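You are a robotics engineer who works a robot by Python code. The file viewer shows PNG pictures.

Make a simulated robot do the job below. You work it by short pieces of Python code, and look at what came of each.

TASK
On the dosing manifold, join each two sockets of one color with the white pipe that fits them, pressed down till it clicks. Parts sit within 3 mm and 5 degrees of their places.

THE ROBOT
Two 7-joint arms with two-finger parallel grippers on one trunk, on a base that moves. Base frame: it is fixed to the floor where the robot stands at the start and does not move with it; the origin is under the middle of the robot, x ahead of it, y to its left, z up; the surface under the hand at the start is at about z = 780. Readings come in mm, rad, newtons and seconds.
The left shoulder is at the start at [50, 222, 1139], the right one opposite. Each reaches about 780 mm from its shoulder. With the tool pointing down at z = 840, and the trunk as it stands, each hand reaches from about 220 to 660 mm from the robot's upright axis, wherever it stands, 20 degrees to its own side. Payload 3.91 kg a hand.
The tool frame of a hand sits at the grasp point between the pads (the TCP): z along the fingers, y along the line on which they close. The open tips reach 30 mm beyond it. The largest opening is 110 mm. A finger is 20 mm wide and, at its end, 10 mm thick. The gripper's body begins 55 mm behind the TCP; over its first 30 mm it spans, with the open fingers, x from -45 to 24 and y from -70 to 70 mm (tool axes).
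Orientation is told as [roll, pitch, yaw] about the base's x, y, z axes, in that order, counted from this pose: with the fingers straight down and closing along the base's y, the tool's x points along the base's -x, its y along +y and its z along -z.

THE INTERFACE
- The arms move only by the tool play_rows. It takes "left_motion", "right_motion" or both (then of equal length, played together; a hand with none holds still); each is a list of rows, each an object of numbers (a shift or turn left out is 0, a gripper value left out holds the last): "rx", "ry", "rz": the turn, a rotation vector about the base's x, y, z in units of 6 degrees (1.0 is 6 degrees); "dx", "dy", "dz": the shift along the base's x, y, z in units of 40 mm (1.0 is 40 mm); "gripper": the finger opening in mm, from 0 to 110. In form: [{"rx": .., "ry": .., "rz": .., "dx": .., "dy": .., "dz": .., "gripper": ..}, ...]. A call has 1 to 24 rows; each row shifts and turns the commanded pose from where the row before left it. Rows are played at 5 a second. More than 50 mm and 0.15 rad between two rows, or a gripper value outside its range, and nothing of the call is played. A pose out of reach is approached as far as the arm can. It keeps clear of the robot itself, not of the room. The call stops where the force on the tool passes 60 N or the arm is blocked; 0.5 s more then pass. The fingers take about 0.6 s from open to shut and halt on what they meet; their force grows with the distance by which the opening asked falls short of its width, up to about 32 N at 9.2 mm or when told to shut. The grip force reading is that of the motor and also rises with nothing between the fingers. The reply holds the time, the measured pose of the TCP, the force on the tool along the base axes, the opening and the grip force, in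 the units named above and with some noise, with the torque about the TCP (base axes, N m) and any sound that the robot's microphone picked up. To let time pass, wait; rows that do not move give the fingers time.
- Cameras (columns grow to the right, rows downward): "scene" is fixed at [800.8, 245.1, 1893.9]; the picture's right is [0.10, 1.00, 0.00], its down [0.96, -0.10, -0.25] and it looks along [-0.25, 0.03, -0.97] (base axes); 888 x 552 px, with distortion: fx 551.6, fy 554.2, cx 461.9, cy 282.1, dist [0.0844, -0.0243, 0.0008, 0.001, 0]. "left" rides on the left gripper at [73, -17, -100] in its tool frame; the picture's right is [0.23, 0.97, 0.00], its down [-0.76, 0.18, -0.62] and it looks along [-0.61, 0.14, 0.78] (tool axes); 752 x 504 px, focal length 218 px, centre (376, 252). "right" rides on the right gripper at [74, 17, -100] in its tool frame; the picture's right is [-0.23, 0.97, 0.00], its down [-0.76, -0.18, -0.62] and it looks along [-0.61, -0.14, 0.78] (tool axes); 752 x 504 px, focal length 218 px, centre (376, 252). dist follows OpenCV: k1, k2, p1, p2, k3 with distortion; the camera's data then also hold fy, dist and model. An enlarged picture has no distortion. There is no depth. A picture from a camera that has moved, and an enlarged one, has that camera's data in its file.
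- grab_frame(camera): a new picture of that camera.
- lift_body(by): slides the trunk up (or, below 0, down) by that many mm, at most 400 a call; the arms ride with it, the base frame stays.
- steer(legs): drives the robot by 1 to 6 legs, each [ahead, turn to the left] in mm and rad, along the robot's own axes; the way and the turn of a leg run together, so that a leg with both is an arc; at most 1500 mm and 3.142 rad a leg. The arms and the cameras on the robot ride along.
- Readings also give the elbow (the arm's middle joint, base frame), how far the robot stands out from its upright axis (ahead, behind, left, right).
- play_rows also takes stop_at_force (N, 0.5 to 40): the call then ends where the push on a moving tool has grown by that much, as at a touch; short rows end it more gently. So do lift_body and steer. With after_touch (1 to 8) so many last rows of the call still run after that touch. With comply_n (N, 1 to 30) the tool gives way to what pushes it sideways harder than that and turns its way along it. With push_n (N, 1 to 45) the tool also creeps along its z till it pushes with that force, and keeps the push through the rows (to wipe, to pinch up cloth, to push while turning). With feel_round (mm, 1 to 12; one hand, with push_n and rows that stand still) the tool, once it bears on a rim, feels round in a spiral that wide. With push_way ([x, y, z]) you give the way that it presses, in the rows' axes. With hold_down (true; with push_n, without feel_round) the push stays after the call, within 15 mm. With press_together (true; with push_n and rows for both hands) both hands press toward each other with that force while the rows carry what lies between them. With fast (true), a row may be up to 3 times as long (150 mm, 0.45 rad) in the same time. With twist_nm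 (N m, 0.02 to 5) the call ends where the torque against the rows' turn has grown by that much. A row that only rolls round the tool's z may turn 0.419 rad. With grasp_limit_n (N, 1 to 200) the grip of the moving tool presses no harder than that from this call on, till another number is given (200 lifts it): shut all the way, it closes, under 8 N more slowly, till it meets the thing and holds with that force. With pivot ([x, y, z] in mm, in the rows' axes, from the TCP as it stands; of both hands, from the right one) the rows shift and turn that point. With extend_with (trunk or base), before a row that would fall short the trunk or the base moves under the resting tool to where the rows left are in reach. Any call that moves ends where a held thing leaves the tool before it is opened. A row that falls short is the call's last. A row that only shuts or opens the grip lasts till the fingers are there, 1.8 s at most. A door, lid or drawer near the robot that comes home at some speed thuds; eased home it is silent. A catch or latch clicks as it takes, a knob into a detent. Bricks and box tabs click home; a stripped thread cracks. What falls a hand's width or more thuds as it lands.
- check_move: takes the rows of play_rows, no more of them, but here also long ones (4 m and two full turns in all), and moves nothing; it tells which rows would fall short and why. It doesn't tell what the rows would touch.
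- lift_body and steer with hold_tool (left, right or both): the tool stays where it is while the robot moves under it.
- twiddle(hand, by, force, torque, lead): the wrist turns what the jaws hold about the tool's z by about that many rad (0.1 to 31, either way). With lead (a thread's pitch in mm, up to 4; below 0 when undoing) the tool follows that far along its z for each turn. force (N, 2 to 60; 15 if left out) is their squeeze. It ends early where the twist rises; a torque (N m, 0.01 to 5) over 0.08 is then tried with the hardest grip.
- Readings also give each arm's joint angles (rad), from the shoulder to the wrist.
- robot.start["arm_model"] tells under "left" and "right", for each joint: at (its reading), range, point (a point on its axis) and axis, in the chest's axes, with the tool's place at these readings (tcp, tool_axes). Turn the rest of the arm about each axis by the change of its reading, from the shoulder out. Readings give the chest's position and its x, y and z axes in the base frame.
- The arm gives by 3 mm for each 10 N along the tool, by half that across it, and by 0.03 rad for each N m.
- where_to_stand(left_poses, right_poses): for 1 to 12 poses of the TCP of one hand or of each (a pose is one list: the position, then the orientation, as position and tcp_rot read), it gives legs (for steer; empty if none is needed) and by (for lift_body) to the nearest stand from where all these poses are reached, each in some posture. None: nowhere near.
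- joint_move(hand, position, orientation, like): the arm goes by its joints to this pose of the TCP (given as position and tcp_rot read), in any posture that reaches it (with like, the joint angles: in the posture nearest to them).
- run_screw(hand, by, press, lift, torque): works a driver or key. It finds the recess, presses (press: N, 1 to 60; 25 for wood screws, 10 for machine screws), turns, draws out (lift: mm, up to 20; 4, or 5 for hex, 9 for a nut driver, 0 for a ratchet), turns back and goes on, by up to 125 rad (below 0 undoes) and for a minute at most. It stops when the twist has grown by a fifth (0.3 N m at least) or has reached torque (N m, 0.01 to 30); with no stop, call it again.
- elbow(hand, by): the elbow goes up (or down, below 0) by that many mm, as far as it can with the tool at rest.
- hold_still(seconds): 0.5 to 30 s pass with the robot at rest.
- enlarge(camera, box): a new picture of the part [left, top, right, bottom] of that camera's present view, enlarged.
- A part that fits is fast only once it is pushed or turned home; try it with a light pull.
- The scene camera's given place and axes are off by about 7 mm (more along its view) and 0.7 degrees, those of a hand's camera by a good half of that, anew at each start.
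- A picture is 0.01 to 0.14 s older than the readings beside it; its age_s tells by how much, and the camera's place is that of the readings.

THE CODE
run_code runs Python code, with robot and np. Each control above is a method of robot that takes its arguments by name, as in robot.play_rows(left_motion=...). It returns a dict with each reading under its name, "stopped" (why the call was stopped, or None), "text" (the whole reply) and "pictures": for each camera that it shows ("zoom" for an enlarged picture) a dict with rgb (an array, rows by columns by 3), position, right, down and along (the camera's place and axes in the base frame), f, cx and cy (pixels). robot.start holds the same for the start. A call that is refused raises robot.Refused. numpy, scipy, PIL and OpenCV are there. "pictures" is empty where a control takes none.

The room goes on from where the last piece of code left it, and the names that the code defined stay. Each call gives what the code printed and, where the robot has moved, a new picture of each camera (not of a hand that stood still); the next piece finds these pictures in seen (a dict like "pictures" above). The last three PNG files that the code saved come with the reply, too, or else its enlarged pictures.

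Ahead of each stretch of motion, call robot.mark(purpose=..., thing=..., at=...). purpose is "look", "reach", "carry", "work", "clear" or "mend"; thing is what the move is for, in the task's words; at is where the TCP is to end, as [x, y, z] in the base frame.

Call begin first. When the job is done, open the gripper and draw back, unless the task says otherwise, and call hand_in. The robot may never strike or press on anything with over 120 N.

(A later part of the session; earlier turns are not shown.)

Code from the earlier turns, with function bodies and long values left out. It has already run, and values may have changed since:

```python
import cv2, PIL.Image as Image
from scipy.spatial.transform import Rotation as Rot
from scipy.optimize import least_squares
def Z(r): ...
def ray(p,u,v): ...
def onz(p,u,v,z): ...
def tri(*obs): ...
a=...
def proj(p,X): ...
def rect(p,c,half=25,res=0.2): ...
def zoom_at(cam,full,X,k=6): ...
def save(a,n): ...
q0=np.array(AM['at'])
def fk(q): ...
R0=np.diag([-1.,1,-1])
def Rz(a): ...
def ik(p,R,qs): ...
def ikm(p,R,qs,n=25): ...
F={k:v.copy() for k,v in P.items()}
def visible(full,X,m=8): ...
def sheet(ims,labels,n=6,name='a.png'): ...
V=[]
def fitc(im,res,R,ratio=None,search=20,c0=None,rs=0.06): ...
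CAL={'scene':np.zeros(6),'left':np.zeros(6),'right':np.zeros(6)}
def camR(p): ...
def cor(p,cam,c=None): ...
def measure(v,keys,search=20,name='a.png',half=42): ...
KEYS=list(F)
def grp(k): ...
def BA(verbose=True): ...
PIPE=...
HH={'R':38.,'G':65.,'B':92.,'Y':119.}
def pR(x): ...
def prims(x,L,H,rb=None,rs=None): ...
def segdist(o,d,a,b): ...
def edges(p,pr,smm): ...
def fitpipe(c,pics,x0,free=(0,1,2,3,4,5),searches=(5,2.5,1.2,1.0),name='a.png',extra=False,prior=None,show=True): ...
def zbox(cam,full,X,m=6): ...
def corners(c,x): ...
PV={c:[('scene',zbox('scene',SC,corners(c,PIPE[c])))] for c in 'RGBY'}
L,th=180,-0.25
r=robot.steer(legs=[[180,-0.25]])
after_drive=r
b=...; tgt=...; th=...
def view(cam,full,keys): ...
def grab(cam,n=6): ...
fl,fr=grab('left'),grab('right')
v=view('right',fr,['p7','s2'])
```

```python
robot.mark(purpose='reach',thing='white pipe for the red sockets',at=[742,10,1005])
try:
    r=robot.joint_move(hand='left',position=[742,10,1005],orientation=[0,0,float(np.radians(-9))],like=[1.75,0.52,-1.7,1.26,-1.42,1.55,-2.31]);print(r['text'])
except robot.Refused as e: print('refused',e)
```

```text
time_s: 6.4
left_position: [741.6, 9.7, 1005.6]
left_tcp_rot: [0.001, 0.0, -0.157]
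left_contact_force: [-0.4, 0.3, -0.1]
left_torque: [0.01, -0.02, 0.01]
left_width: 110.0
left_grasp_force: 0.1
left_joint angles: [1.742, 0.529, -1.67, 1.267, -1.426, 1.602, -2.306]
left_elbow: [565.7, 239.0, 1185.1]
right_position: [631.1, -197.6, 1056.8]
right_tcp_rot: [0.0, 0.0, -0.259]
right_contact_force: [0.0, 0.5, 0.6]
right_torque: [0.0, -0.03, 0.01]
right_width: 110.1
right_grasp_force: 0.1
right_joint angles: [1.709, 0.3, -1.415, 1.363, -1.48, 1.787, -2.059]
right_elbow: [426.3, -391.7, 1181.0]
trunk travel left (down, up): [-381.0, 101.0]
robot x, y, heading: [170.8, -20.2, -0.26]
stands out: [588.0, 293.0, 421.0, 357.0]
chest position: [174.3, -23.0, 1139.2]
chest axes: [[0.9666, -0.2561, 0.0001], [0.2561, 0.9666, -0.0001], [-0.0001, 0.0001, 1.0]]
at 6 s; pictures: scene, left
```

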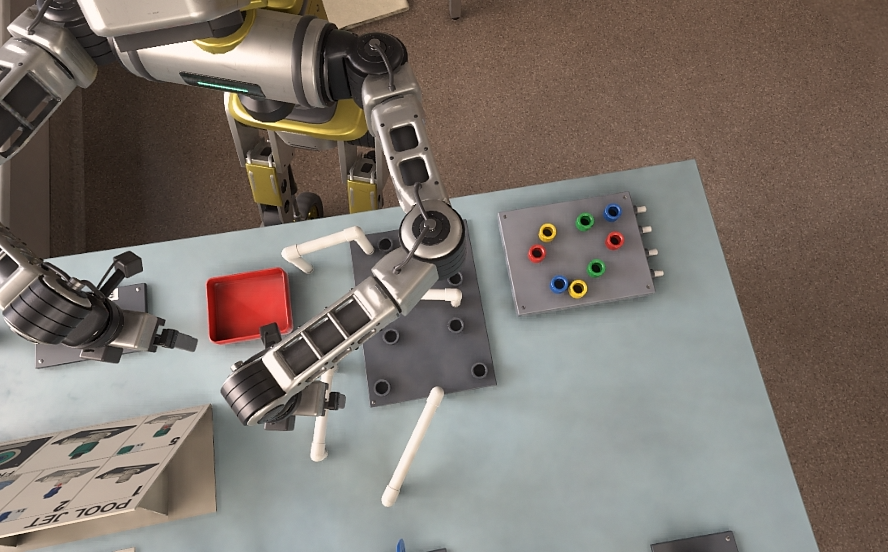

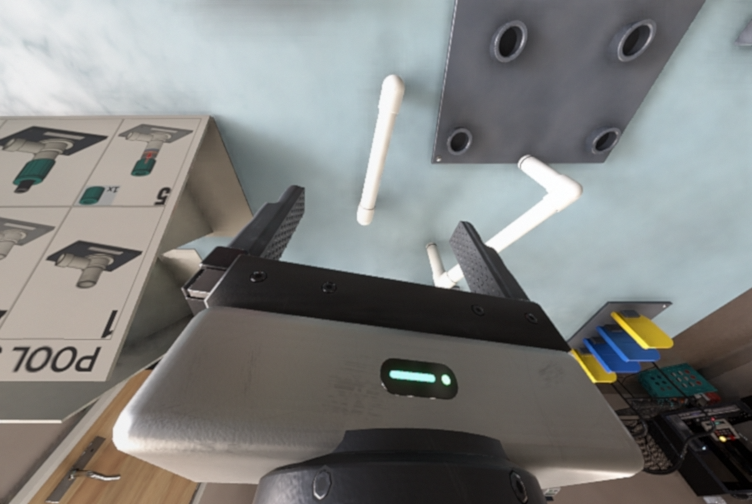

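```python
def measure(v,keys,search=20,name='a.png',half=30):
    ims=[];ls=[]
    for k in keys:
        p=cor(v['z'][k],v['cam']);res=0.2
        im=rect(p,F[k],half,res)
        R,ratio=(3.7,None) if k[0]=='s' else ((15.3,0.845) if k[0]=='p' else (15.85,0.8))
        c,r,s=fitc(im,res,R,ratio,search,rs=0.06 if k[0]=='s' else 0.005)
        X=F[k]+np.array([c[1]*res-half,c[0]*res-half,0]);u,w=proj(p,X)[0]
        v['obs'][k]=np.array([(u-p['cx'])/p['f'],(w-p['cy'])/p['f'],1]);v.setdefault('rad',{})[k]=r*res/(p['position'][2]-F[k][2])
        h=8 if k[0]=='s' else 20
        im=rect(p,X,h,h/100)
        for rr in [1]+([ratio] if ratio else []):
            for a in np.linspace(0,2*np.pi,36,endpoint=False):
                im[int(round(100+r*res*rr*100/h*np.sin(a))),int(round(100+r*res*rr*100/h*np.cos(a)))]=(0,255,255)
        ims.append(im);ls.append('%s %.1f %.2f'%(k,r*res,s))
    if name and ims: sheet(ims,ls,6,name)
fl=robot.grab_frame(camera='left')['pictures']['left']
for v in V: measure(v,list(v['obs']),3,None)
v=view('left',fl,['p5','p6','p7','p8','s2']);measure(v,list(v['z']),5,'a.png')
for c in 'RB': PV[c].append(('left',zbox('left',fl,corners(c,PIPE[c]))))
BA()
for c in 'RB': PIPE[c]=fitpipe(c,[cor(p,cam) for cam,p in PV[c]],PIPE[c],name='a.png',extra=True)
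def TR(r): return np.array(r['left_position']),Rot.from_euler('xyz',r['left_tcp_rot']).as_matrix()@R0
tp,tR=TR(r)
print('cam in tool',tR.T@(fl['position']-tp),(tR.T@camR(fl)).round(4).tolist())
fz=[Z(robot.enlarge(camera='left',box=bx)) for bx in([205,175,335,262],[425,212,555,299])]
ims=[]
for p in fz:
    im=p['rgb'].copy()
    for pc,col in((p,(255,0,0)),(cor(p,'left'),(0,255,0))):
        for sy in(-1,1):
            X=tp+np.array([[10,55*sy,-30],[10,55*sy,30],[-10,55*sy,30],[-10,55*sy,-30]])@tR.T
            cv2.polylines(im,[proj(pc,X).round().astype(np.int32)],False,col,1)
    ims.append(im)
save(np.hstack(ims),'b.png')
```

```text
scene [-0.01  0.02  0.01 -0.    0.   -0.  ] [('Y1', 0.11), ('Y2', 0.04), ('G1', 0.04), ('G2', 0.05), ('B1', 0.04), ('B2', 0.04), ('R1', 0.04), ('R2', 0.03), ('p1', 0.01), ('p2', 0.09), ('p3', 0.06), ('p4', 0.01), ('p5', 0.04), ('p6', 0.09), ('p7', 0.05), ('p8', 0.08), ('s1', 0.11), ('s2', 0.03), ('s3', 0.26), ('s4', 0.0), ('s5', 0.24), ('s6', 0.0)]
right [-0.18  0.07  0.26 -0.01 -0.01 -0.  ] [('p1', 0.04), ('p2', 0.03), ('p3', 0.05), ('p4', 0.02), ('p6', 0.09), ('p8', 0.06), ('s2', 0.05), ('s5', 0.2)]
left [ 0.33 -0.03  0.09  0.    0.01  0.03] [('G1', 0.04), ('B1', 0.04), ('B2', 0.11), ('R2', 0.03), ('p1', 0.03), ('p2', 0.07), ('p3', 0.21), ('p4', 0.02), ('s1', 0.11), ('s3', 0.26)]
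left [-0.48 -0.04 -0.31  0.    0.   -0.04] [('p1', 0.01), ('p2', 0.08), ('p3', 0.11), ('p4', 0.03), ('p5', 0.06), ('p6', 0.03), ('p7', 0.05), ('s2', 0.08), ('s5', 0.09), ('Y1', 0.11), ('R1', 0.04), ('B2', 0.07), ('G2', 0.05), ('Y2', 0.04)]
right [ 0.19 -0.07 -0.24  0.01  0.01  0.  ] [('p7', 0.03), ('s2', 0.11)]
left [ 0.06  0.08  0.18 -0.   -0.01  0.01] [('p5', 0.1), ('p6', 0.12), ('p7', 0.02), ('p8', 0.13), ('s2', 0.01)]
scene [-1.81  6.91 12.19 -0.35  0.75 -0.24] sd [3.34 3.85 3.73 0.16 0.14 0.1 ]
left [-6.08  1.21 -6.6  -0.12 -0.3   0.1 ] sd [2.04 2.51 3.59 0.07 0.08 0.08]
right [ 0.99  0.54  4.2  -0.32  0.22 -0.15] sd [1.92 2.53 3.55 0.1  0.1  0.11]
z [826.06 798.11 785.47 806.98] [3.85 3.85 3.87 3.87] rad [15.76 15.22] sd xy [2.57 2.36]
R [490.6  440.26 826.06] [478.79 599.58 826.06] mid [484.69 519.92 826.06] 159.76 94.24
G [432.69 546.15 826.06] [532.32 553.44 826.06] mid [482.5  549.79 826.06] 99.9 4.18
B [418.31 605.17 826.06] [558.12 475.21 826.06] mid [488.22 540.19 826.06] 190.88 -42.91
Y [448.51 467.23 826.06] [570.49 511.25 826.06] mid [509.5  489.24 826.06] 129.68 19.84
R [751.32   3.85 820.19   0.53  -0.36  -9.08 159.32  10.1   11.88] n [159, 98, 121, 181, 183] med 0.14 sd [0.13 0.04 0.1  0.41 0.12 0.04 0.28 0.03 0.06]
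B [830.56 169.43 875.1   -1.45   2.25 -30.58 191.09  10.    11.79] n [221, 61, 196, 237] med 0.09 sd [0.08 0.06 0.06 0.15 0.06 0.04 0.13 0.03 0.06]
cam in tool [ 73.23 -16.96 -99.32] [[0.2295, -0.7606, -0.6072], [0.9733, 0.1798, 0.1426], [0.0006, -0.6237, 0.7816]]
at 6 s; pictures: a.png, b.png
```

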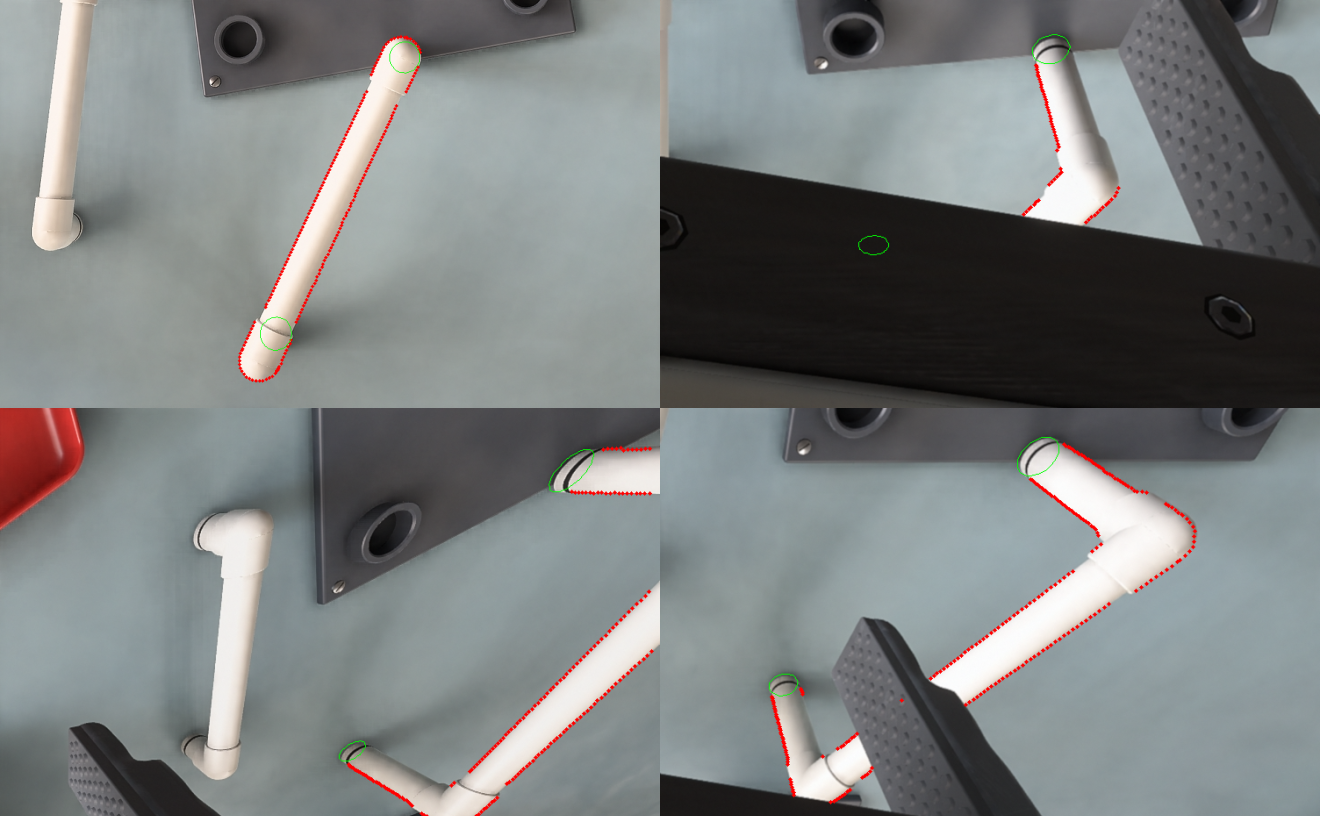

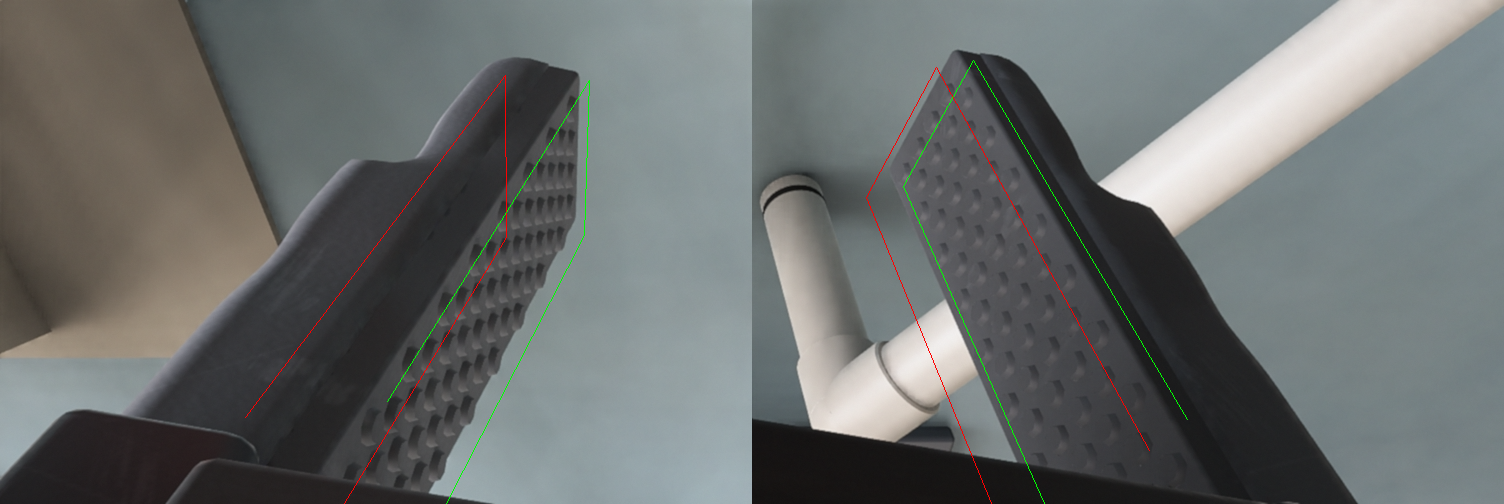

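```python
CT=np.array([73.3,-17.2,-99.6]);CRT=tR.T@camR(fl)
def nrm(p,u,v): return np.array([(u-p['cx'])/p['f'],(v-p['cy'])/p['f'],1])
FING=[((1,-1),nrm(fz[0],580,72)),((-1,-1),nrm(fz[0],576,219)),((1,1),nrm(fz[1],204,49)),((-1,1),nrm(fz[1],137,168))]
def toolcam(c=None):
    return cor({'position':CT,'right':CRT[:,0],'down':CRT[:,1],'along':CRT[:,2]},'left',c)
def BA(verbose=False):
    cams=['scene','left','right'];nK=len(KEYS);nV=len(V)
    def unpack(x):
        c={n:x[6*i:6*i+6] for i,n in enumerate(cams)};z=x[18:22];rad=x[22:24];xy=x[24:24+2*nK].reshape(-1,2)
        return c,{k:np.r_[xy[i],z[grp(k)]] for i,k in enumerate(KEYS)},rad,x[24+2*nK:].reshape(-1,6)
    def f(x,rep=False):
        c,G,fg,dv=unpack(x);r=[]
        r+=list(c['scene']/[7,7,12,.7,.7,.7])+list(c['left']/[4,4,6,.4,.4,.4])+list(c['right']/[4,4,6,.4,.4,.4])
        r+=list((dv/[.4,.4,.4,.04,.04,.04]).ravel())+[(fg[0]-9.7)/0.6,(fg[1]-30)/1.0]
        tc=toolcam(c['left'])
        for (sx,sy),o in FING:
            X=camR(tc).T@(np.array([sx*fg[0],sy*55,fg[1]])-tc['position']);e=X[:2]-o[:2]*X[2];r+=list(e/0.5)
            if rep: print('finger',e,end=' ')
        for j,v in enumerate(V):
            p=cor(v['full'],v['cam'],c[v['cam']]+dv[j]);R=camR(p);e=[]
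            for k,o in v['obs'].items():
                d=R@o;X=p['position']+d*(G[k][2]-p['position'][2])/d[2]
                s=0.15 if k[0]!='s' else 0.3
                r+=list((X-G[k])[:2]/s);e.append((k,float(np.linalg.norm((X-G[k])[:2]).round(2))))
            if rep and (verbose or j==nV-1): print('\n',v['cam'],dv[j],e)
        return np.array(r)
    x=np.r_[np.concatenate([CAL[c] for c in cams]),F['Y1'][2],F['p1'][2],F['s1'][2],F['s3'][2],9.7,30,np.array([F[k][:2] for k in KEYS]).ravel(),np.zeros(6*nV)]
    s=least_squares(f,x,loss='soft_l1',f_scale=2)
    c,G,rad,dv=unpack(s.x);CAL.update(c);F.update(G)
    for j,v in enumerate(V): v['dv']=dv[j]
    sd=np.sqrt(np.diag(np.linalg.inv(s.jac.T@s.jac)));f(s.x,True)
    for i,n in enumerate(cams): print(n,c[n],'sd',sd[6*i:6*i+6])
    print('z',s.x[18:22],sd[18:22],'finger',rad,'sd xy',sd[24:26])
    for cc in 'RGBY':
        d=F[cc+'2']-F[cc+'1'];print(cc,'mid',(F[cc+'1']+F[cc+'2'])/2,np.linalg.norm(d).round(2),np.degrees(np.arctan2(d[1],d[0])).round(2))
BA()
def corv(p,cam):
    for v in V[::-1]:
        if v['cam']==cam and np.linalg.norm(v['full']['position']-p['position'])<0.05 and 'dv' in v: return cor(p,cam,CAL[cam]+v['dv'])
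    return cor(p,cam)
for c in 'RGBY': PIPE[c]=fitpipe(c,[corv(p,cam) for cam,p in PV[c]],PIPE[c],extra=True,show=False)
def rows(path,g=None):
    out=[]
    for i in range(1,len(path)):
        d=(path[i][0]-path[i-1][0])/40;w=np.degrees(Rot.from_matrix(path[i][1]@path[i-1][1].T).as_rotvec())/6
        row=dict(dx=d[0],dy=d[1],dz=d[2],rx=w[0],ry=w[1],rz=w[2])
        if g is not None: row['gripper']=g[i-1] if hasattr(g,'__len__') else g
        out.append({k:float(v) for k,v in row.items()})
    return out
def slerp(A,B,t): return Rot.from_rotvec(Rot.from_matrix(B@A.T).as_rotvec()*t).as_matrix()@A
def ease(n,k=0.3):
    v=np.minimum(1,np.minimum(np.arange(1,n+1),np.arange(n,0,-1))/max(1,k*n+0.5));return np.r_[0,np.cumsum(v)/v.sum()]
def line(a,b,n): return [(a[0]+(b[0]-a[0])*t,slerp(a[1],b[1],t)) for t in ease(n)]
CMD=(np.array([742,10,1005.]),Rz(np.radians(-9))@R0)
gR=(PIPE['R'][:3]+[0,0,8],Rz(np.radians(PIPE['R'][5]))@R0)
mR=(F['R1']+F['R2'])/2
test=[CMD,gR,(gR[0]+[0,0,140],gR[1]),(np.r_[mR[:2],960],Rz(np.radians(94.2))@R0),(np.r_[mR[:2],860],Rz(np.radians(94.2))@R0)]
print(robot.check_move(left_motion=rows(test))['text'])
```

```text
finger [ 0.05 -0.1 ] finger [ 0.03 -0.1 ] finger [-0.09  0.02] finger [0.1  0.25] 
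 left [ 0.01  0.11  0.24 -0.   -0.03  0.01] [('p5', 0.08), ('p6', 0.09), ('p7', 0.04), ('p8', 0.11), ('s2', 0.02)]
scene [-0.12  7.    9.65 -0.34  0.75 -0.24] sd [2.28 2.61 1.67 0.13 0.12 0.08]
left [-4.38  2.95 -7.69 -0.12 -0.31  0.11] sd [0.31 0.68 1.02 0.06 0.06 0.07]
right [ 2.56  1.69  2.75 -0.32  0.23 -0.15] sd [0.71 1.06 1.23 0.08 0.09 0.09]
z [827.77 799.74 787.12 808.64] [1.3  1.29 1.33 1.32] finger [ 9.56 30.16] sd xy [0.71 0.73]
R mid [485.23 521.93 827.77] 159.89 94.23
G mid [483.03 551.82 827.77] 99.94 4.18
B mid [488.76 542.21 827.77] 191.02 -42.92
Y mid [510.04 491.22 827.77] 129.77 19.84
R [751.93   5.47 822.58  -0.17  -0.17  -9.01 159.62  10.08  11.87] n [162, 98, 121, 181, 178] med 0.09 sd [0.1  0.03 0.09 0.33 0.11 0.03 0.21 0.03 0.05]
G [563.04 220.5  855.55   0.05   0.07  83.85  99.96  10.05  11.81] n [130, 115, 52, 130] med 0.05 sd [0.04 0.09 0.13 0.14 0.13 0.06 0.12 0.04 0.05]
B [831.21 171.26 877.02  -1.78   2.16 -30.57 190.79  10.    11.81] n [227, 61, 196, 239] med 0.12 sd [0.07 0.05 0.08 0.15 0.06 0.03 0.12 0.04 0.06]
Y [458.03  32.48 901.84   0.74  -3.48 102.   129.77  10.06  11.83] n [273, 221, 142, 176] med 0.06 sd [0.03 0.08 0.09 0.04 0.07 0.03 0.09 0.02 0.05]
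every row is in reach
at 6 s; pictures: scene
```

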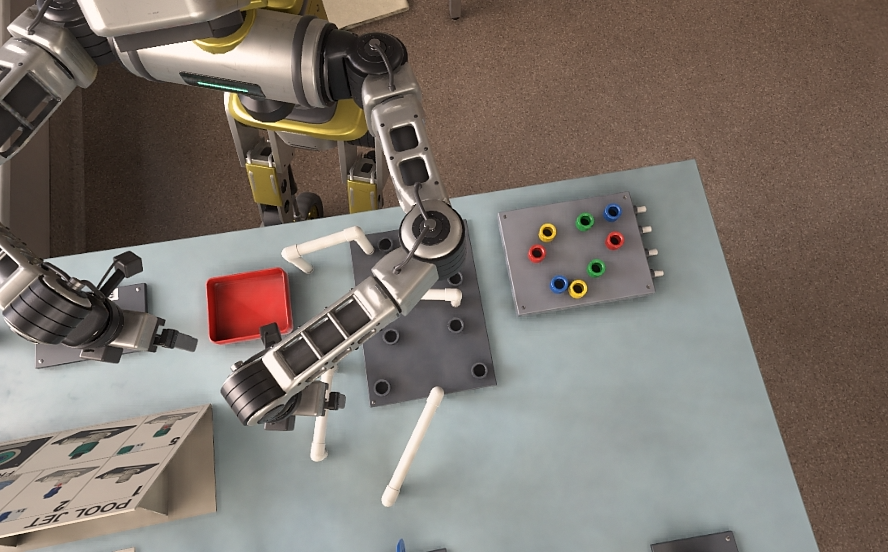

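```python
def brief(r):
    print('stopped',r['stopped'],{k[5:]:r[k] for k in r if k.startswith('left_')},{k:r[k] for k in r if not k.startswith(('left_','right_')) and k not in('text','pictures','stopped','chest axes','stands out','trunk travel left (down, up)','robot x, y, heading')})
def go(path,g=None,**kw):
    global CMD,r
    r=robot.play_rows(left_motion=rows(path,g),**kw);CMD=path[-1];brief(r);return r
def intool(x,full):
    R=camR(full)@CRT.T;t=full['position']-R@CT
    return R.T@(x[:3]-t),R.T@pR(x),t,R
gR=(PIPE['R'][:3]+[0,0,15],Rz(np.radians(PIPE['R'][5]))@R0)
robot.mark(purpose='reach',thing='white pipe for the red sockets',at=gR[0].round(1).tolist())
go(line(CMD,gR,8),g=[95,80,65,50,40,40,40,40])
fl=robot.grab_frame(camera='left')['pictures']['left']
pl=zbox('left',fl,corners('R',PIPE['R']))
x=fitpipe('R',[cor(pl,'left')],PIPE['R'],free=(0,1,2,5),name='a.png')
a,b,t,R=intool(x,fl);print(a,Rot.from_matrix(R0@b).as_euler('xyz',degrees=True),t)
```

```text
stopped None {'position': [752.9, 5.3, 835.7], 'tcp_rot': [0.003, 0.002, -0.159], 'contact_force': [-0.2, 0.0, -0.1], 'torque': [0.01, -0.03, 0.03], 'width': 39.7, 'grasp_force': 0.1, 'joint angles': [1.443, 0.45, -1.749, 1.121, -1.574, 1.312, -2.361], 'elbow': [572.5, 216.9, 1102.2]} {'time_s': 8.5, "left joints allow a turn about the tool's z of": [0.524, -5.236], 'chest position': [174.4, -23.1, 1139.2], 'heard': 'thud'}
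Traceback (most recent call last):
  File "code19", line 15, in <module>
    x=fitpipe('R',[cor(pl,'left')],PIPE['R'],free=(0,1,2,5),name='a.png')
  File "code12", line 54, in fitpipe
    s=least_squares(f,x[free],loss='cauchy',f_scale=max(0.25,smm/5));x[free]=s.x
  File "code12", line 53, in f
    return np.concatenate(r)
           ~~~~~~~~~~~~~~^^^
ValueError: need at least one array to concatenate
at 8 s; pictures: scene, left, 127_zoom.png
```

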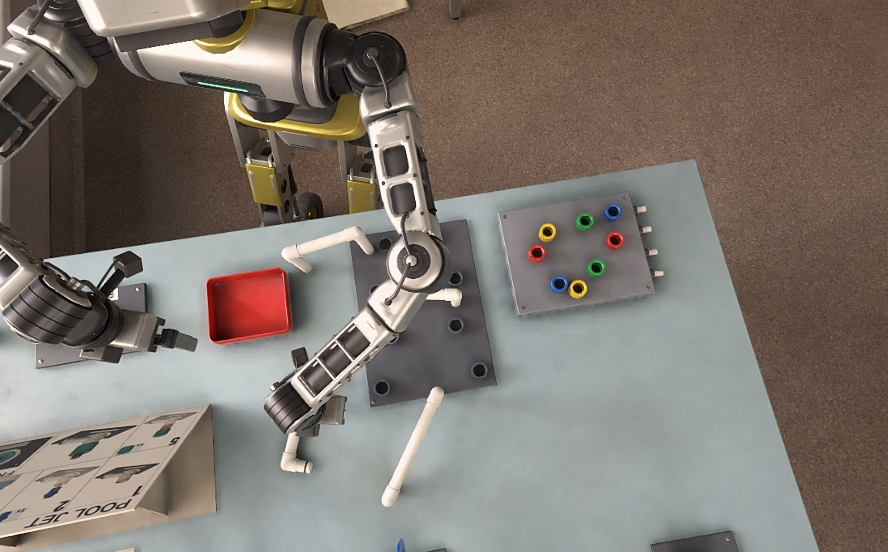

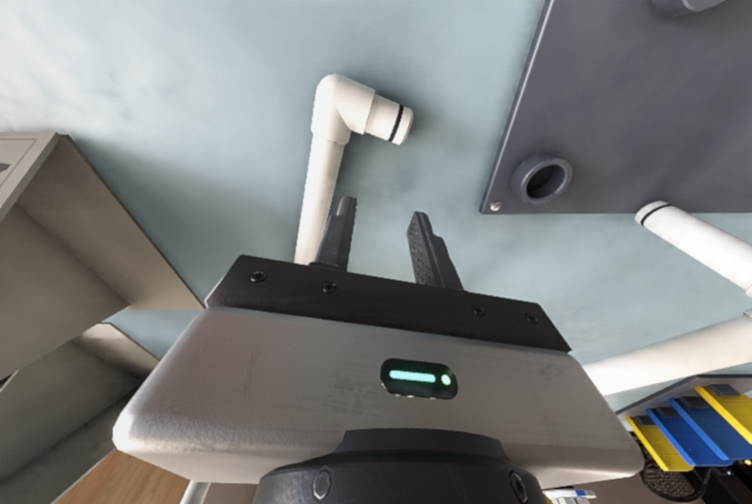

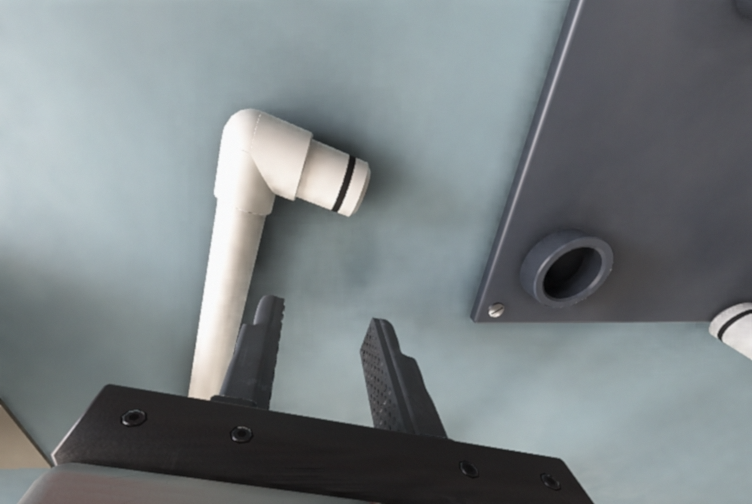

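```python
fs=robot.grab_frame(camera='scene')['pictures']['scene'];fr=robot.grab_frame(camera='right')['pictures']['right']
e1=onz(cor(fl,'left'),337,97,790.3);e2=onz(cor(fs,'scene'),287,464,790.3);d=e2-e1;print(e1,e2,np.linalg.norm(d))
x0=np.r_[(e1+e2)/2,90,0,np.degrees(np.arctan2(d[1],d[0]))]
PV['R']=[(cam,zbox(cam,f_,corners('R',x0))) for cam,f_ in(('left',fl),('right',fr),('scene',fs))]
v=view('left',fl,['p7','s2']);measure(v,list(v['z']),4,None);BA()
PIPE['R']=fitpipe('R',[corv(p,cam) for cam,p in PV['R']],x0,name='a.png',extra=True)
for c in 'BY': fitpipe(c,[cor(zbox('scene',fs,corners(c,PIPE[c])),'scene')],PIPE[c],free=(0,1,5),show=False);print('was',PIPE[c])
tc=dict(toolcam(),f=fl['f'],cx=376,cy=252)
for uv,z in[((240,255),-55),((537,303),-55),((205,305),-68),((571,351),-68),((113,438),-105),((643,465),-105)]: print(uv,onz(tc,*uv,z))
save(fr['rgb'],'b.png');print({k:F[k] for k in F if k[0]=='s'})
```

```text
[685.94 -28.09 790.3 ] [842.29 -69.57 790.3 ] 161.75724063559034
finger [ 0.05 -0.11] finger [ 0.02 -0.11] finger [-0.1   0.03] finger [0.09 0.26] 
 left [ 0.04 -0.29 -0.06  0.01  0.   -0.01] [('p7', 0.03), ('s2', 0.16)]
scene [ 0.26  7.1   9.23 -0.35  0.74 -0.25] sd [2.26 2.6  1.56 0.13 0.12 0.08]
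left [-4.4   2.89 -7.69 -0.14 -0.31  0.1 ] sd [0.3  0.68 1.02 0.06 0.06 0.07]
right [ 2.53  1.9   2.81 -0.32  0.24 -0.15] sd [0.69 1.05 1.22 0.08 0.09 0.09]
z [827.7  799.67 787.01 808.56] [1.26 1.24 1.28 1.28] finger [ 9.57 30.17] sd xy [0.68 0.69]
R mid [485.32 522.06 827.7 ] 159.95 94.24
G mid [483.12 551.97 827.7 ] 99.99 4.2
B mid [488.85 542.36 827.7 ] 191.08 -42.9
Y mid [510.15 491.35 827.7 ] 129.83 19.86
R [764.48 -49.31 789.89  92.7    0.45 -14.9  160.12  10.07  11.63] n [146, 145, 77] med 0.12 sd [0.13 0.07 0.18 2.16 0.21 0.07 0.21 0.05 0.12]
B [831.6  171.34 877.02  -1.78   2.16 -30.59 191.    10.    11.8 ] n [227] med 0.06 sd [0.14 0.09 0.04]
was [831.21 171.26 877.02  -1.78   2.16 -30.57]
Y [458.15  32.3  901.84   0.74  -3.48 101.89 130.    10.    11.8 ] n [284] med 0.05 sd [0.05 0.06 0.07]
was [458.03  32.48 901.84   0.74  -3.48 102.  ]
(240, 255) [ 22.89 -53.96 -55.  ]
(537, 303) [ 23.54  52.05 -55.  ]
(205, 305) [ 13.48 -58.88 -68.  ]
(571, 351) [ 15.2   64.12 -68.  ]
(113, 438) [  59.43  -30.95 -105.  ]
(643, 465) [  59.69   -0.98 -105.  ]
{'s1': array([400.38, 301.14, 787.01]), 's2': array([748.57,  94.26, 787.01]), 's3': array([403.  , 388.65, 808.56]), 's4': array([384.64, 641.6 , 808.56]), 's5': array([596.52, 403.01, 808.56]), 's6': array([577.95, 655.79, 808.56])}
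at 8 s; pictures: a.png, b.png
```

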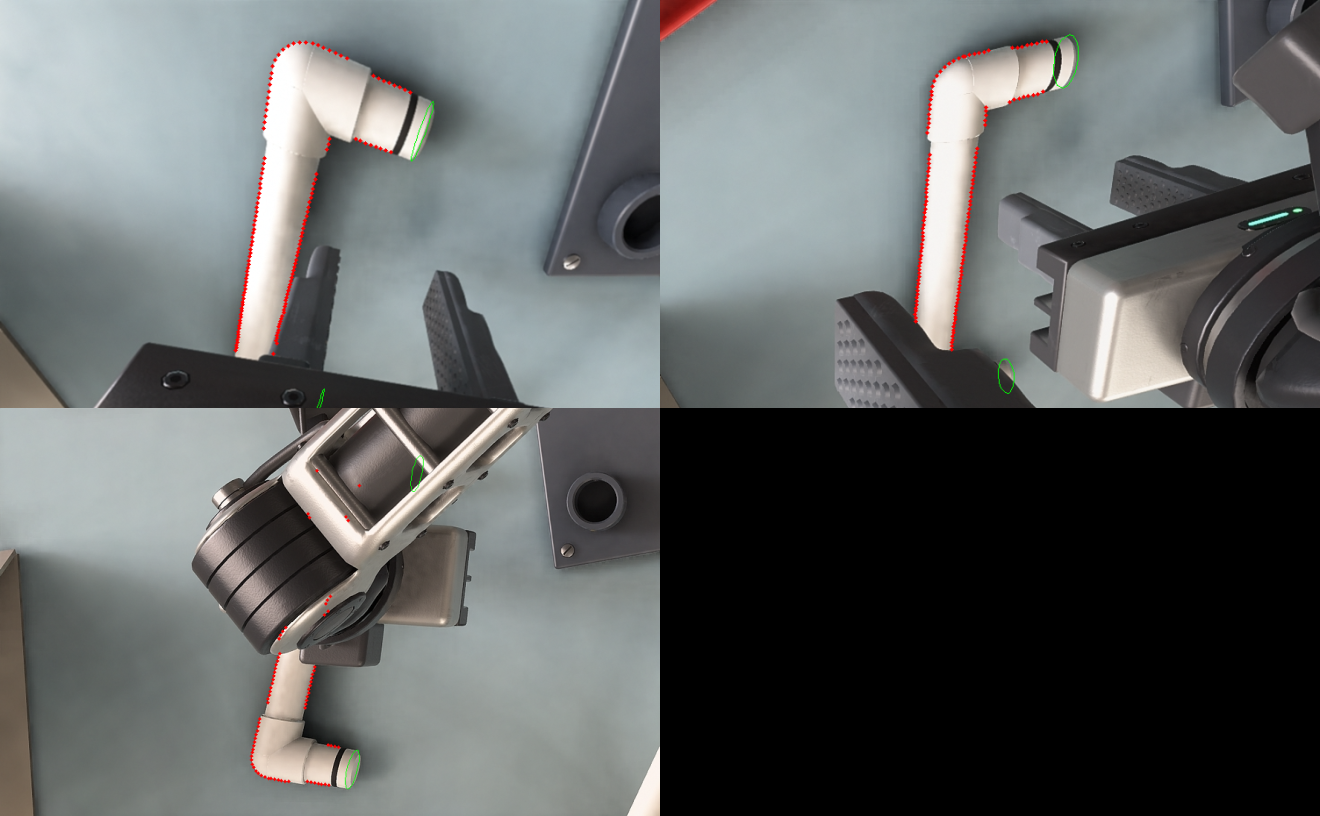

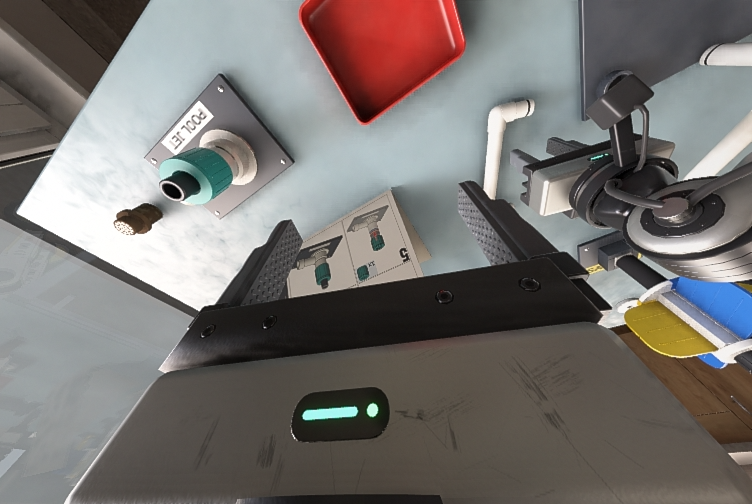

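```python
def Rx(a): return Rot.from_euler('x',a).as_matrix()
D=np.radians
al=17
Rp=Rz(D(PIPE['R'][5]))@Rx(D(al))@R0
def pick(e): return (PIPE['R'][:3]-Rp[:,2]*(30-e),Rp)
mR=(F['R1']+F['R2'])/2
Rq=Rz(D(94.24))@Rx(D(al-90))@R0
def place(z): return (np.r_[mR[:2],z]-Rq[:,2]*24.5,Rq)
b=np.array([174.3,-23,1139.2]);th=-0.259
q=np.array(r['left_joint angles'])
up=(pick(5.5)[0]+[-10,20,150],Rp)
pth=[CMD,pick(-25),pick(5.5)]+line(up,place(960),8)+[place(852)]
for p_,R_ in pth:
    q,e=ik(Rz(-th)@(p_-b),Rz(-th)@R_,q);print(p_.round(0),q,round(e,2),'elbow',(Rz(th)@fk(q)[2]+b).round(0),'wrist',(p_-190*R_[:,2]).round(0))
print(robot.check_move(left_motion=rows(pth))['text'])
```

```text
[752.   5. 838.] [ 1.45  0.46 -1.75  1.13 -1.57  1.31 -2.35] 0.0 elbow [ 573.  219. 1101.] wrist [ 752.    5. 1028.]
[760. -65. 842.] [ 1.42  0.03 -1.76  0.69 -1.75  1.52 -2.44] 0.0 elbow [ 561.   93. 1091.] wrist [ 746. -119. 1024.]
[763. -56. 813.] [ 1.32  0.03 -1.63  0.63 -1.91  1.51 -2.48] 0.0 elbow [ 556.   93. 1065.] wrist [ 748. -110.  995.]
[753. -36. 963.] [ 1.82  0.16 -2.08  1.01 -1.32  1.53 -2.39] 0.0 elbow [ 567.  135. 1204.] wrist [ 738.  -90. 1145.]
[736.  -5. 964.] [ 1.88  0.35 -2.07  1.31 -1.38  1.44 -2.18] 0.0 elbow [ 567.  193. 1218.] wrist [ 714.  -46. 1148.]
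[703.  59. 964.] [ 1.96  0.7  -2.07  1.75 -1.56  1.31 -1.86] 0.0 elbow [ 542.  294. 1222.] wrist [ 662.   41. 1149.]
[655. 150. 965.] [ 2.01  1.23 -2.07  2.2  -1.87  1.24 -1.57] 0.0 elbow [ 455.  417. 1180.] wrist [ 581.  160. 1139.]
[607. 242. 965.] [ 1.99  1.86 -2.02  2.45 -2.09  1.13 -1.6 ] 0.0 elbow [ 298.  475. 1104.] wrist [ 498.  267. 1118.]
[559. 334. 966.] [ 1.08  2.32 -1.59  2.46 -2.34  0.29 -1.25] 0.0 elbow [ 178.  446. 1227.] wrist [ 417.  360. 1089.]
[512. 425. 967.] [ 0.09  2.38 -1.61  2.28 -1.47 -1.01 -1.72] 0.0 elbow [ 318.  396. 1340.] wrist [ 345.  438. 1056.]
[478. 489. 967.] [-0.26  2.22 -1.68  2.11 -1.38 -1.52 -1.45] 0.0 elbow [ 382.  409. 1299.] wrist [ 301.  485. 1033.]
[462. 520. 967.] [-0.09  2.17 -1.82  2.01 -1.4  -1.53 -1.33] 0.0 elbow [ 354.  426. 1290.] wrist [ 281.  507. 1023.]
[462. 520. 859.] [ 0.06  1.82 -1.89  1.79 -1.33 -1.51 -1.48] 0.0 elbow [ 345.  465. 1193.] wrist [281. 507. 915.]
every row is in reach
at 8 s; pictures: scene
```

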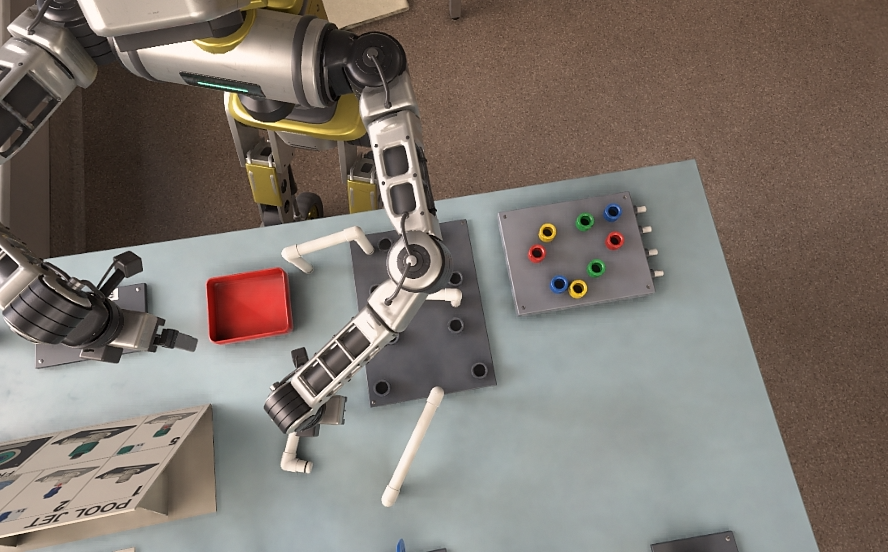

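```python
from math import comb
def bez(Ps,Ra,Rb,n,r0=0,r1=1,k=0.3):
    Ps=np.array(Ps,float);m=len(Ps)-1;tt=np.linspace(0,1,400)
    C=sum(comb(m,i)*(tt**i*(1-tt)**(m-i))[:,None]*Ps[i] for i in range(m+1))
    s=np.r_[0,np.cumsum(np.linalg.norm(np.diff(C,axis=0),axis=1))];s/=s[-1];out=[]
    for t in ease(n,k):
        u=np.clip((t-r0)/(r1-r0),0,1);u=0.5*u+0.5*u*u*(3-2*u)
        out.append((np.array([np.interp(t,s,C[:,j]) for j in range(3)]),slerp(Ra,Rb,u)))
    return out
pth=bez([CMD[0],CMD[0]+[0,-10,30],pick(-55)[0],pick(-30)[0],pick(-1)[0]],CMD[1],Rp,12,0,0.7)
print(np.array([p[0]+30*p[1][:,2] for p in pth]).round(0).tolist())
rp=line((np.zeros(3),np.eye(3)),(np.array([-50,-55,0.]),np.eye(3)),7);rp+=[rp[-1]]*5
robot.mark(purpose='mend',thing='tipped white pipe for the red sockets',at=pth[-1][0].round(1).tolist())
go(pth,g=32,right_motion=rows(rp))
def look(c,x0,cams=('left','right','scene'),free=(0,1,2,3,4,5),**kw):
    global fl,fr,fs
    fl,fr,fs=[robot.grab_frame(camera=k)['pictures'][k] for k in('left','right','scene')];FF={'left':fl,'right':fr,'scene':fs}
    pv=[(k,zbox(k,FF[k],corners(c,x0))) for k in cams];globals()['LASTPV']=pv
    x=fitpipe(c,[corv(p,k) for k,p in pv],x0,free=free,**kw)
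    a,b_,t,R=intool(x,fl);print('in tool',a,Rot.from_matrix(R0@b_).as_euler('xyz',degrees=True),'tcp',t,'cmd',CMD[0])
    return x
x=look('R',PIPE['R'],cams=('left','right'),free=(0,1,2,5))
```

```text
[[752.0, 5.0, 808.0], [752.0, 5.0, 810.0], [752.0, 2.0, 815.0], [753.0, -4.0, 821.0], [754.0, -13.0, 827.0], [756.0, -23.0, 830.0], [758.0, -34.0, 831.0], [760.0, -45.0, 829.0], [762.0, -52.0, 820.0], [763.0, -54.0, 808.0], [764.0, -52.0, 800.0], [764.0, -50.0, 794.0], [764.0, -50.0, 791.0]]
stopped None {'position': [761.7, -58.7, 820.8], 'tcp_rot': [0.297, -0.001, -0.26], 'contact_force': [-0.5, -0.4, -0.4], 'torque': [0.0, -0.05, 0.0], 'width': 31.7, 'grasp_force': 0.0, 'joint angles': [1.407, 0.016, -1.864, 0.649, -1.674, 1.443, -2.454], 'elbow': [560.9, 88.7, 1085.9]} {'time_s': 11.1, "left joints allow a turn about the tool's z of": [0.524, -5.411], "right joints allow a turn about the tool's z of": [5.061, -0.873], 'chest position': [174.5, -22.5, 1139.3]}
R [764.36 -49.54 789.6   92.7    0.45 -15.19 160.    10.    11.8 ] n [133, 89] med 0.15 sd [0.19 0.26 0.53 0.09]
in tool [-0.7   1.6  31.01] [75.65  0.33 -0.34] tcp [760.96 -59.63 818.77] cmd [762.15 -58.07 819.54]
at 11 s; pictures: scene, right, left, a.png
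```

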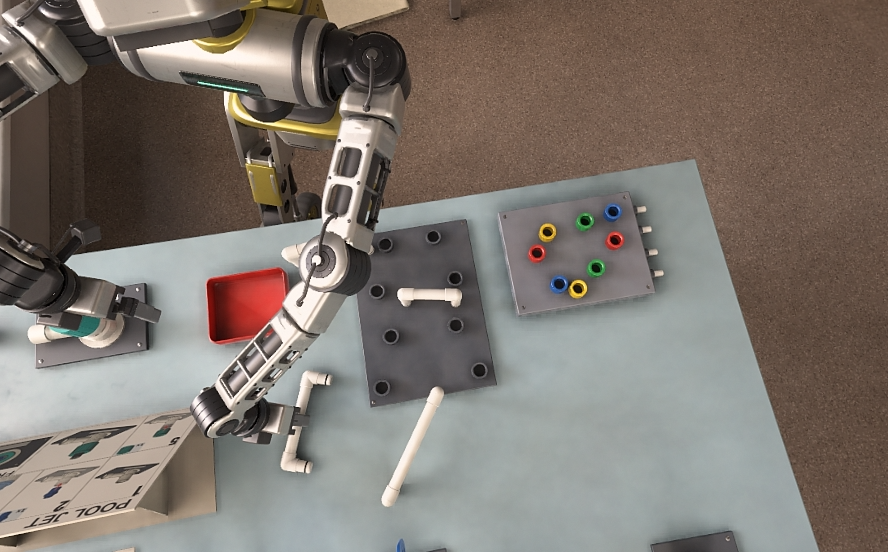

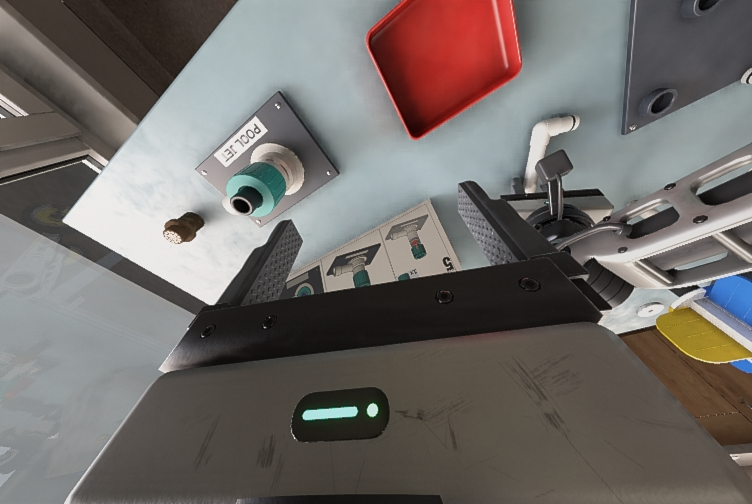

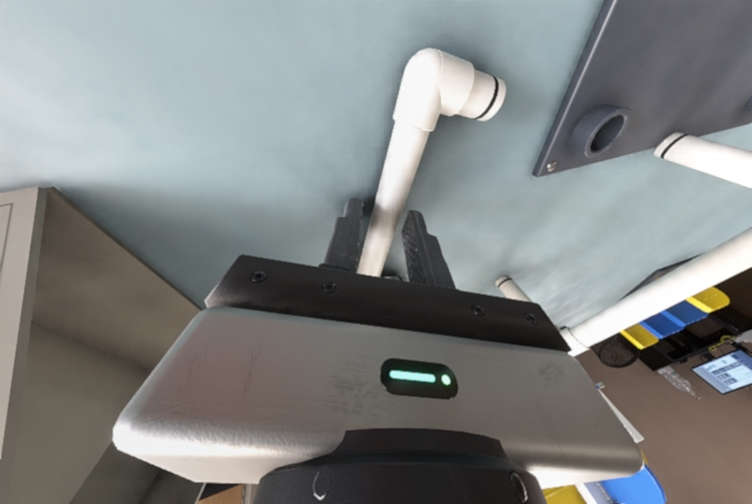

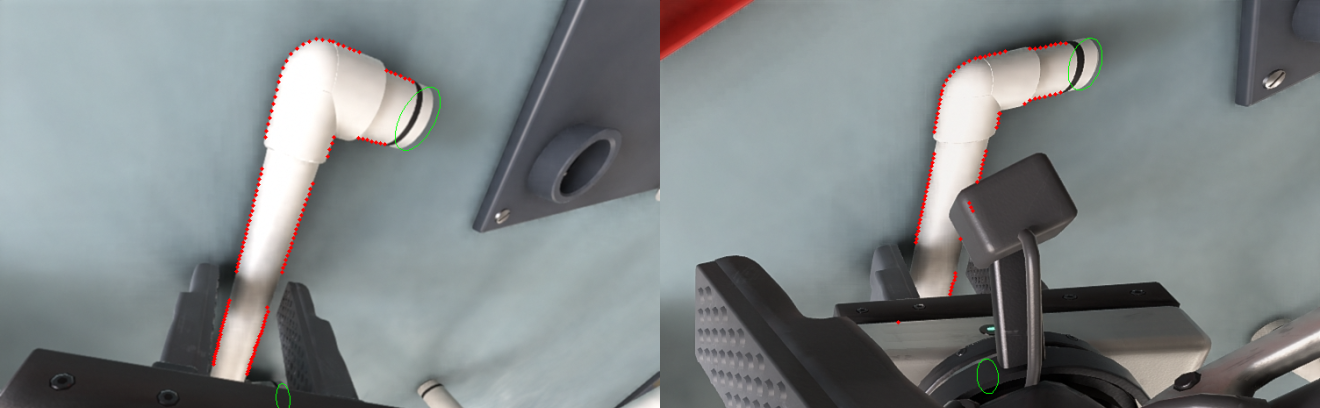

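```python
dl=Rp@np.array([0,1.3,6.3])
p0=CMD[0]
pth=[CMD,(p0+dl*0.4,Rp),(p0+dl*0.8,Rp),(p0+dl,Rp),(p0+dl,Rp),(p0+dl,Rp),(p0+dl,Rp)]
robot.mark(purpose='mend',thing='tipped white pipe for the red sockets',at=pth[-1][0].round(1).tolist())
go(pth,g=[25,25,25,0,0,0])
x=look('R',x,cams=('left','right','scene'))
```

```text
stopped None {'position': [764.0, -56.1, 816.0], 'tcp_rot': [0.299, -0.002, -0.261], 'contact_force': [-0.5, -0.3, 3.0], 'mean force': [-0.11, -0.01, 2.61], 'torque': [-0.04, -0.1, -0.06], 'width': 18.5, 'grasp_force': 31.9, 'joint angles': [1.4, 0.017, -1.866, 0.639, -1.676, 1.436, -2.463], 'elbow': [558.8, 88.7, 1085.8]} {'time_s': 12.7, "left joints allow a turn about the tool's z of": [0.524, -5.411], 'chest position': [174.3, -22.5, 1139.3]}
R [764.84 -48.64 788.29  90.26   0.27 -15.22 160.    10.    11.8 ] n [107, 81, 139] med 0.12 sd [0.09 0.06 0.14 1.29 0.15 0.06]
in tool [-0.06  0.34 27.94] [73.17  0.21 -0.35] tcp [762.57 -56.87 814.9 ] cmd [762.95 -55.08 813.89]
at 13 s; pictures: scene, left, a.png
```

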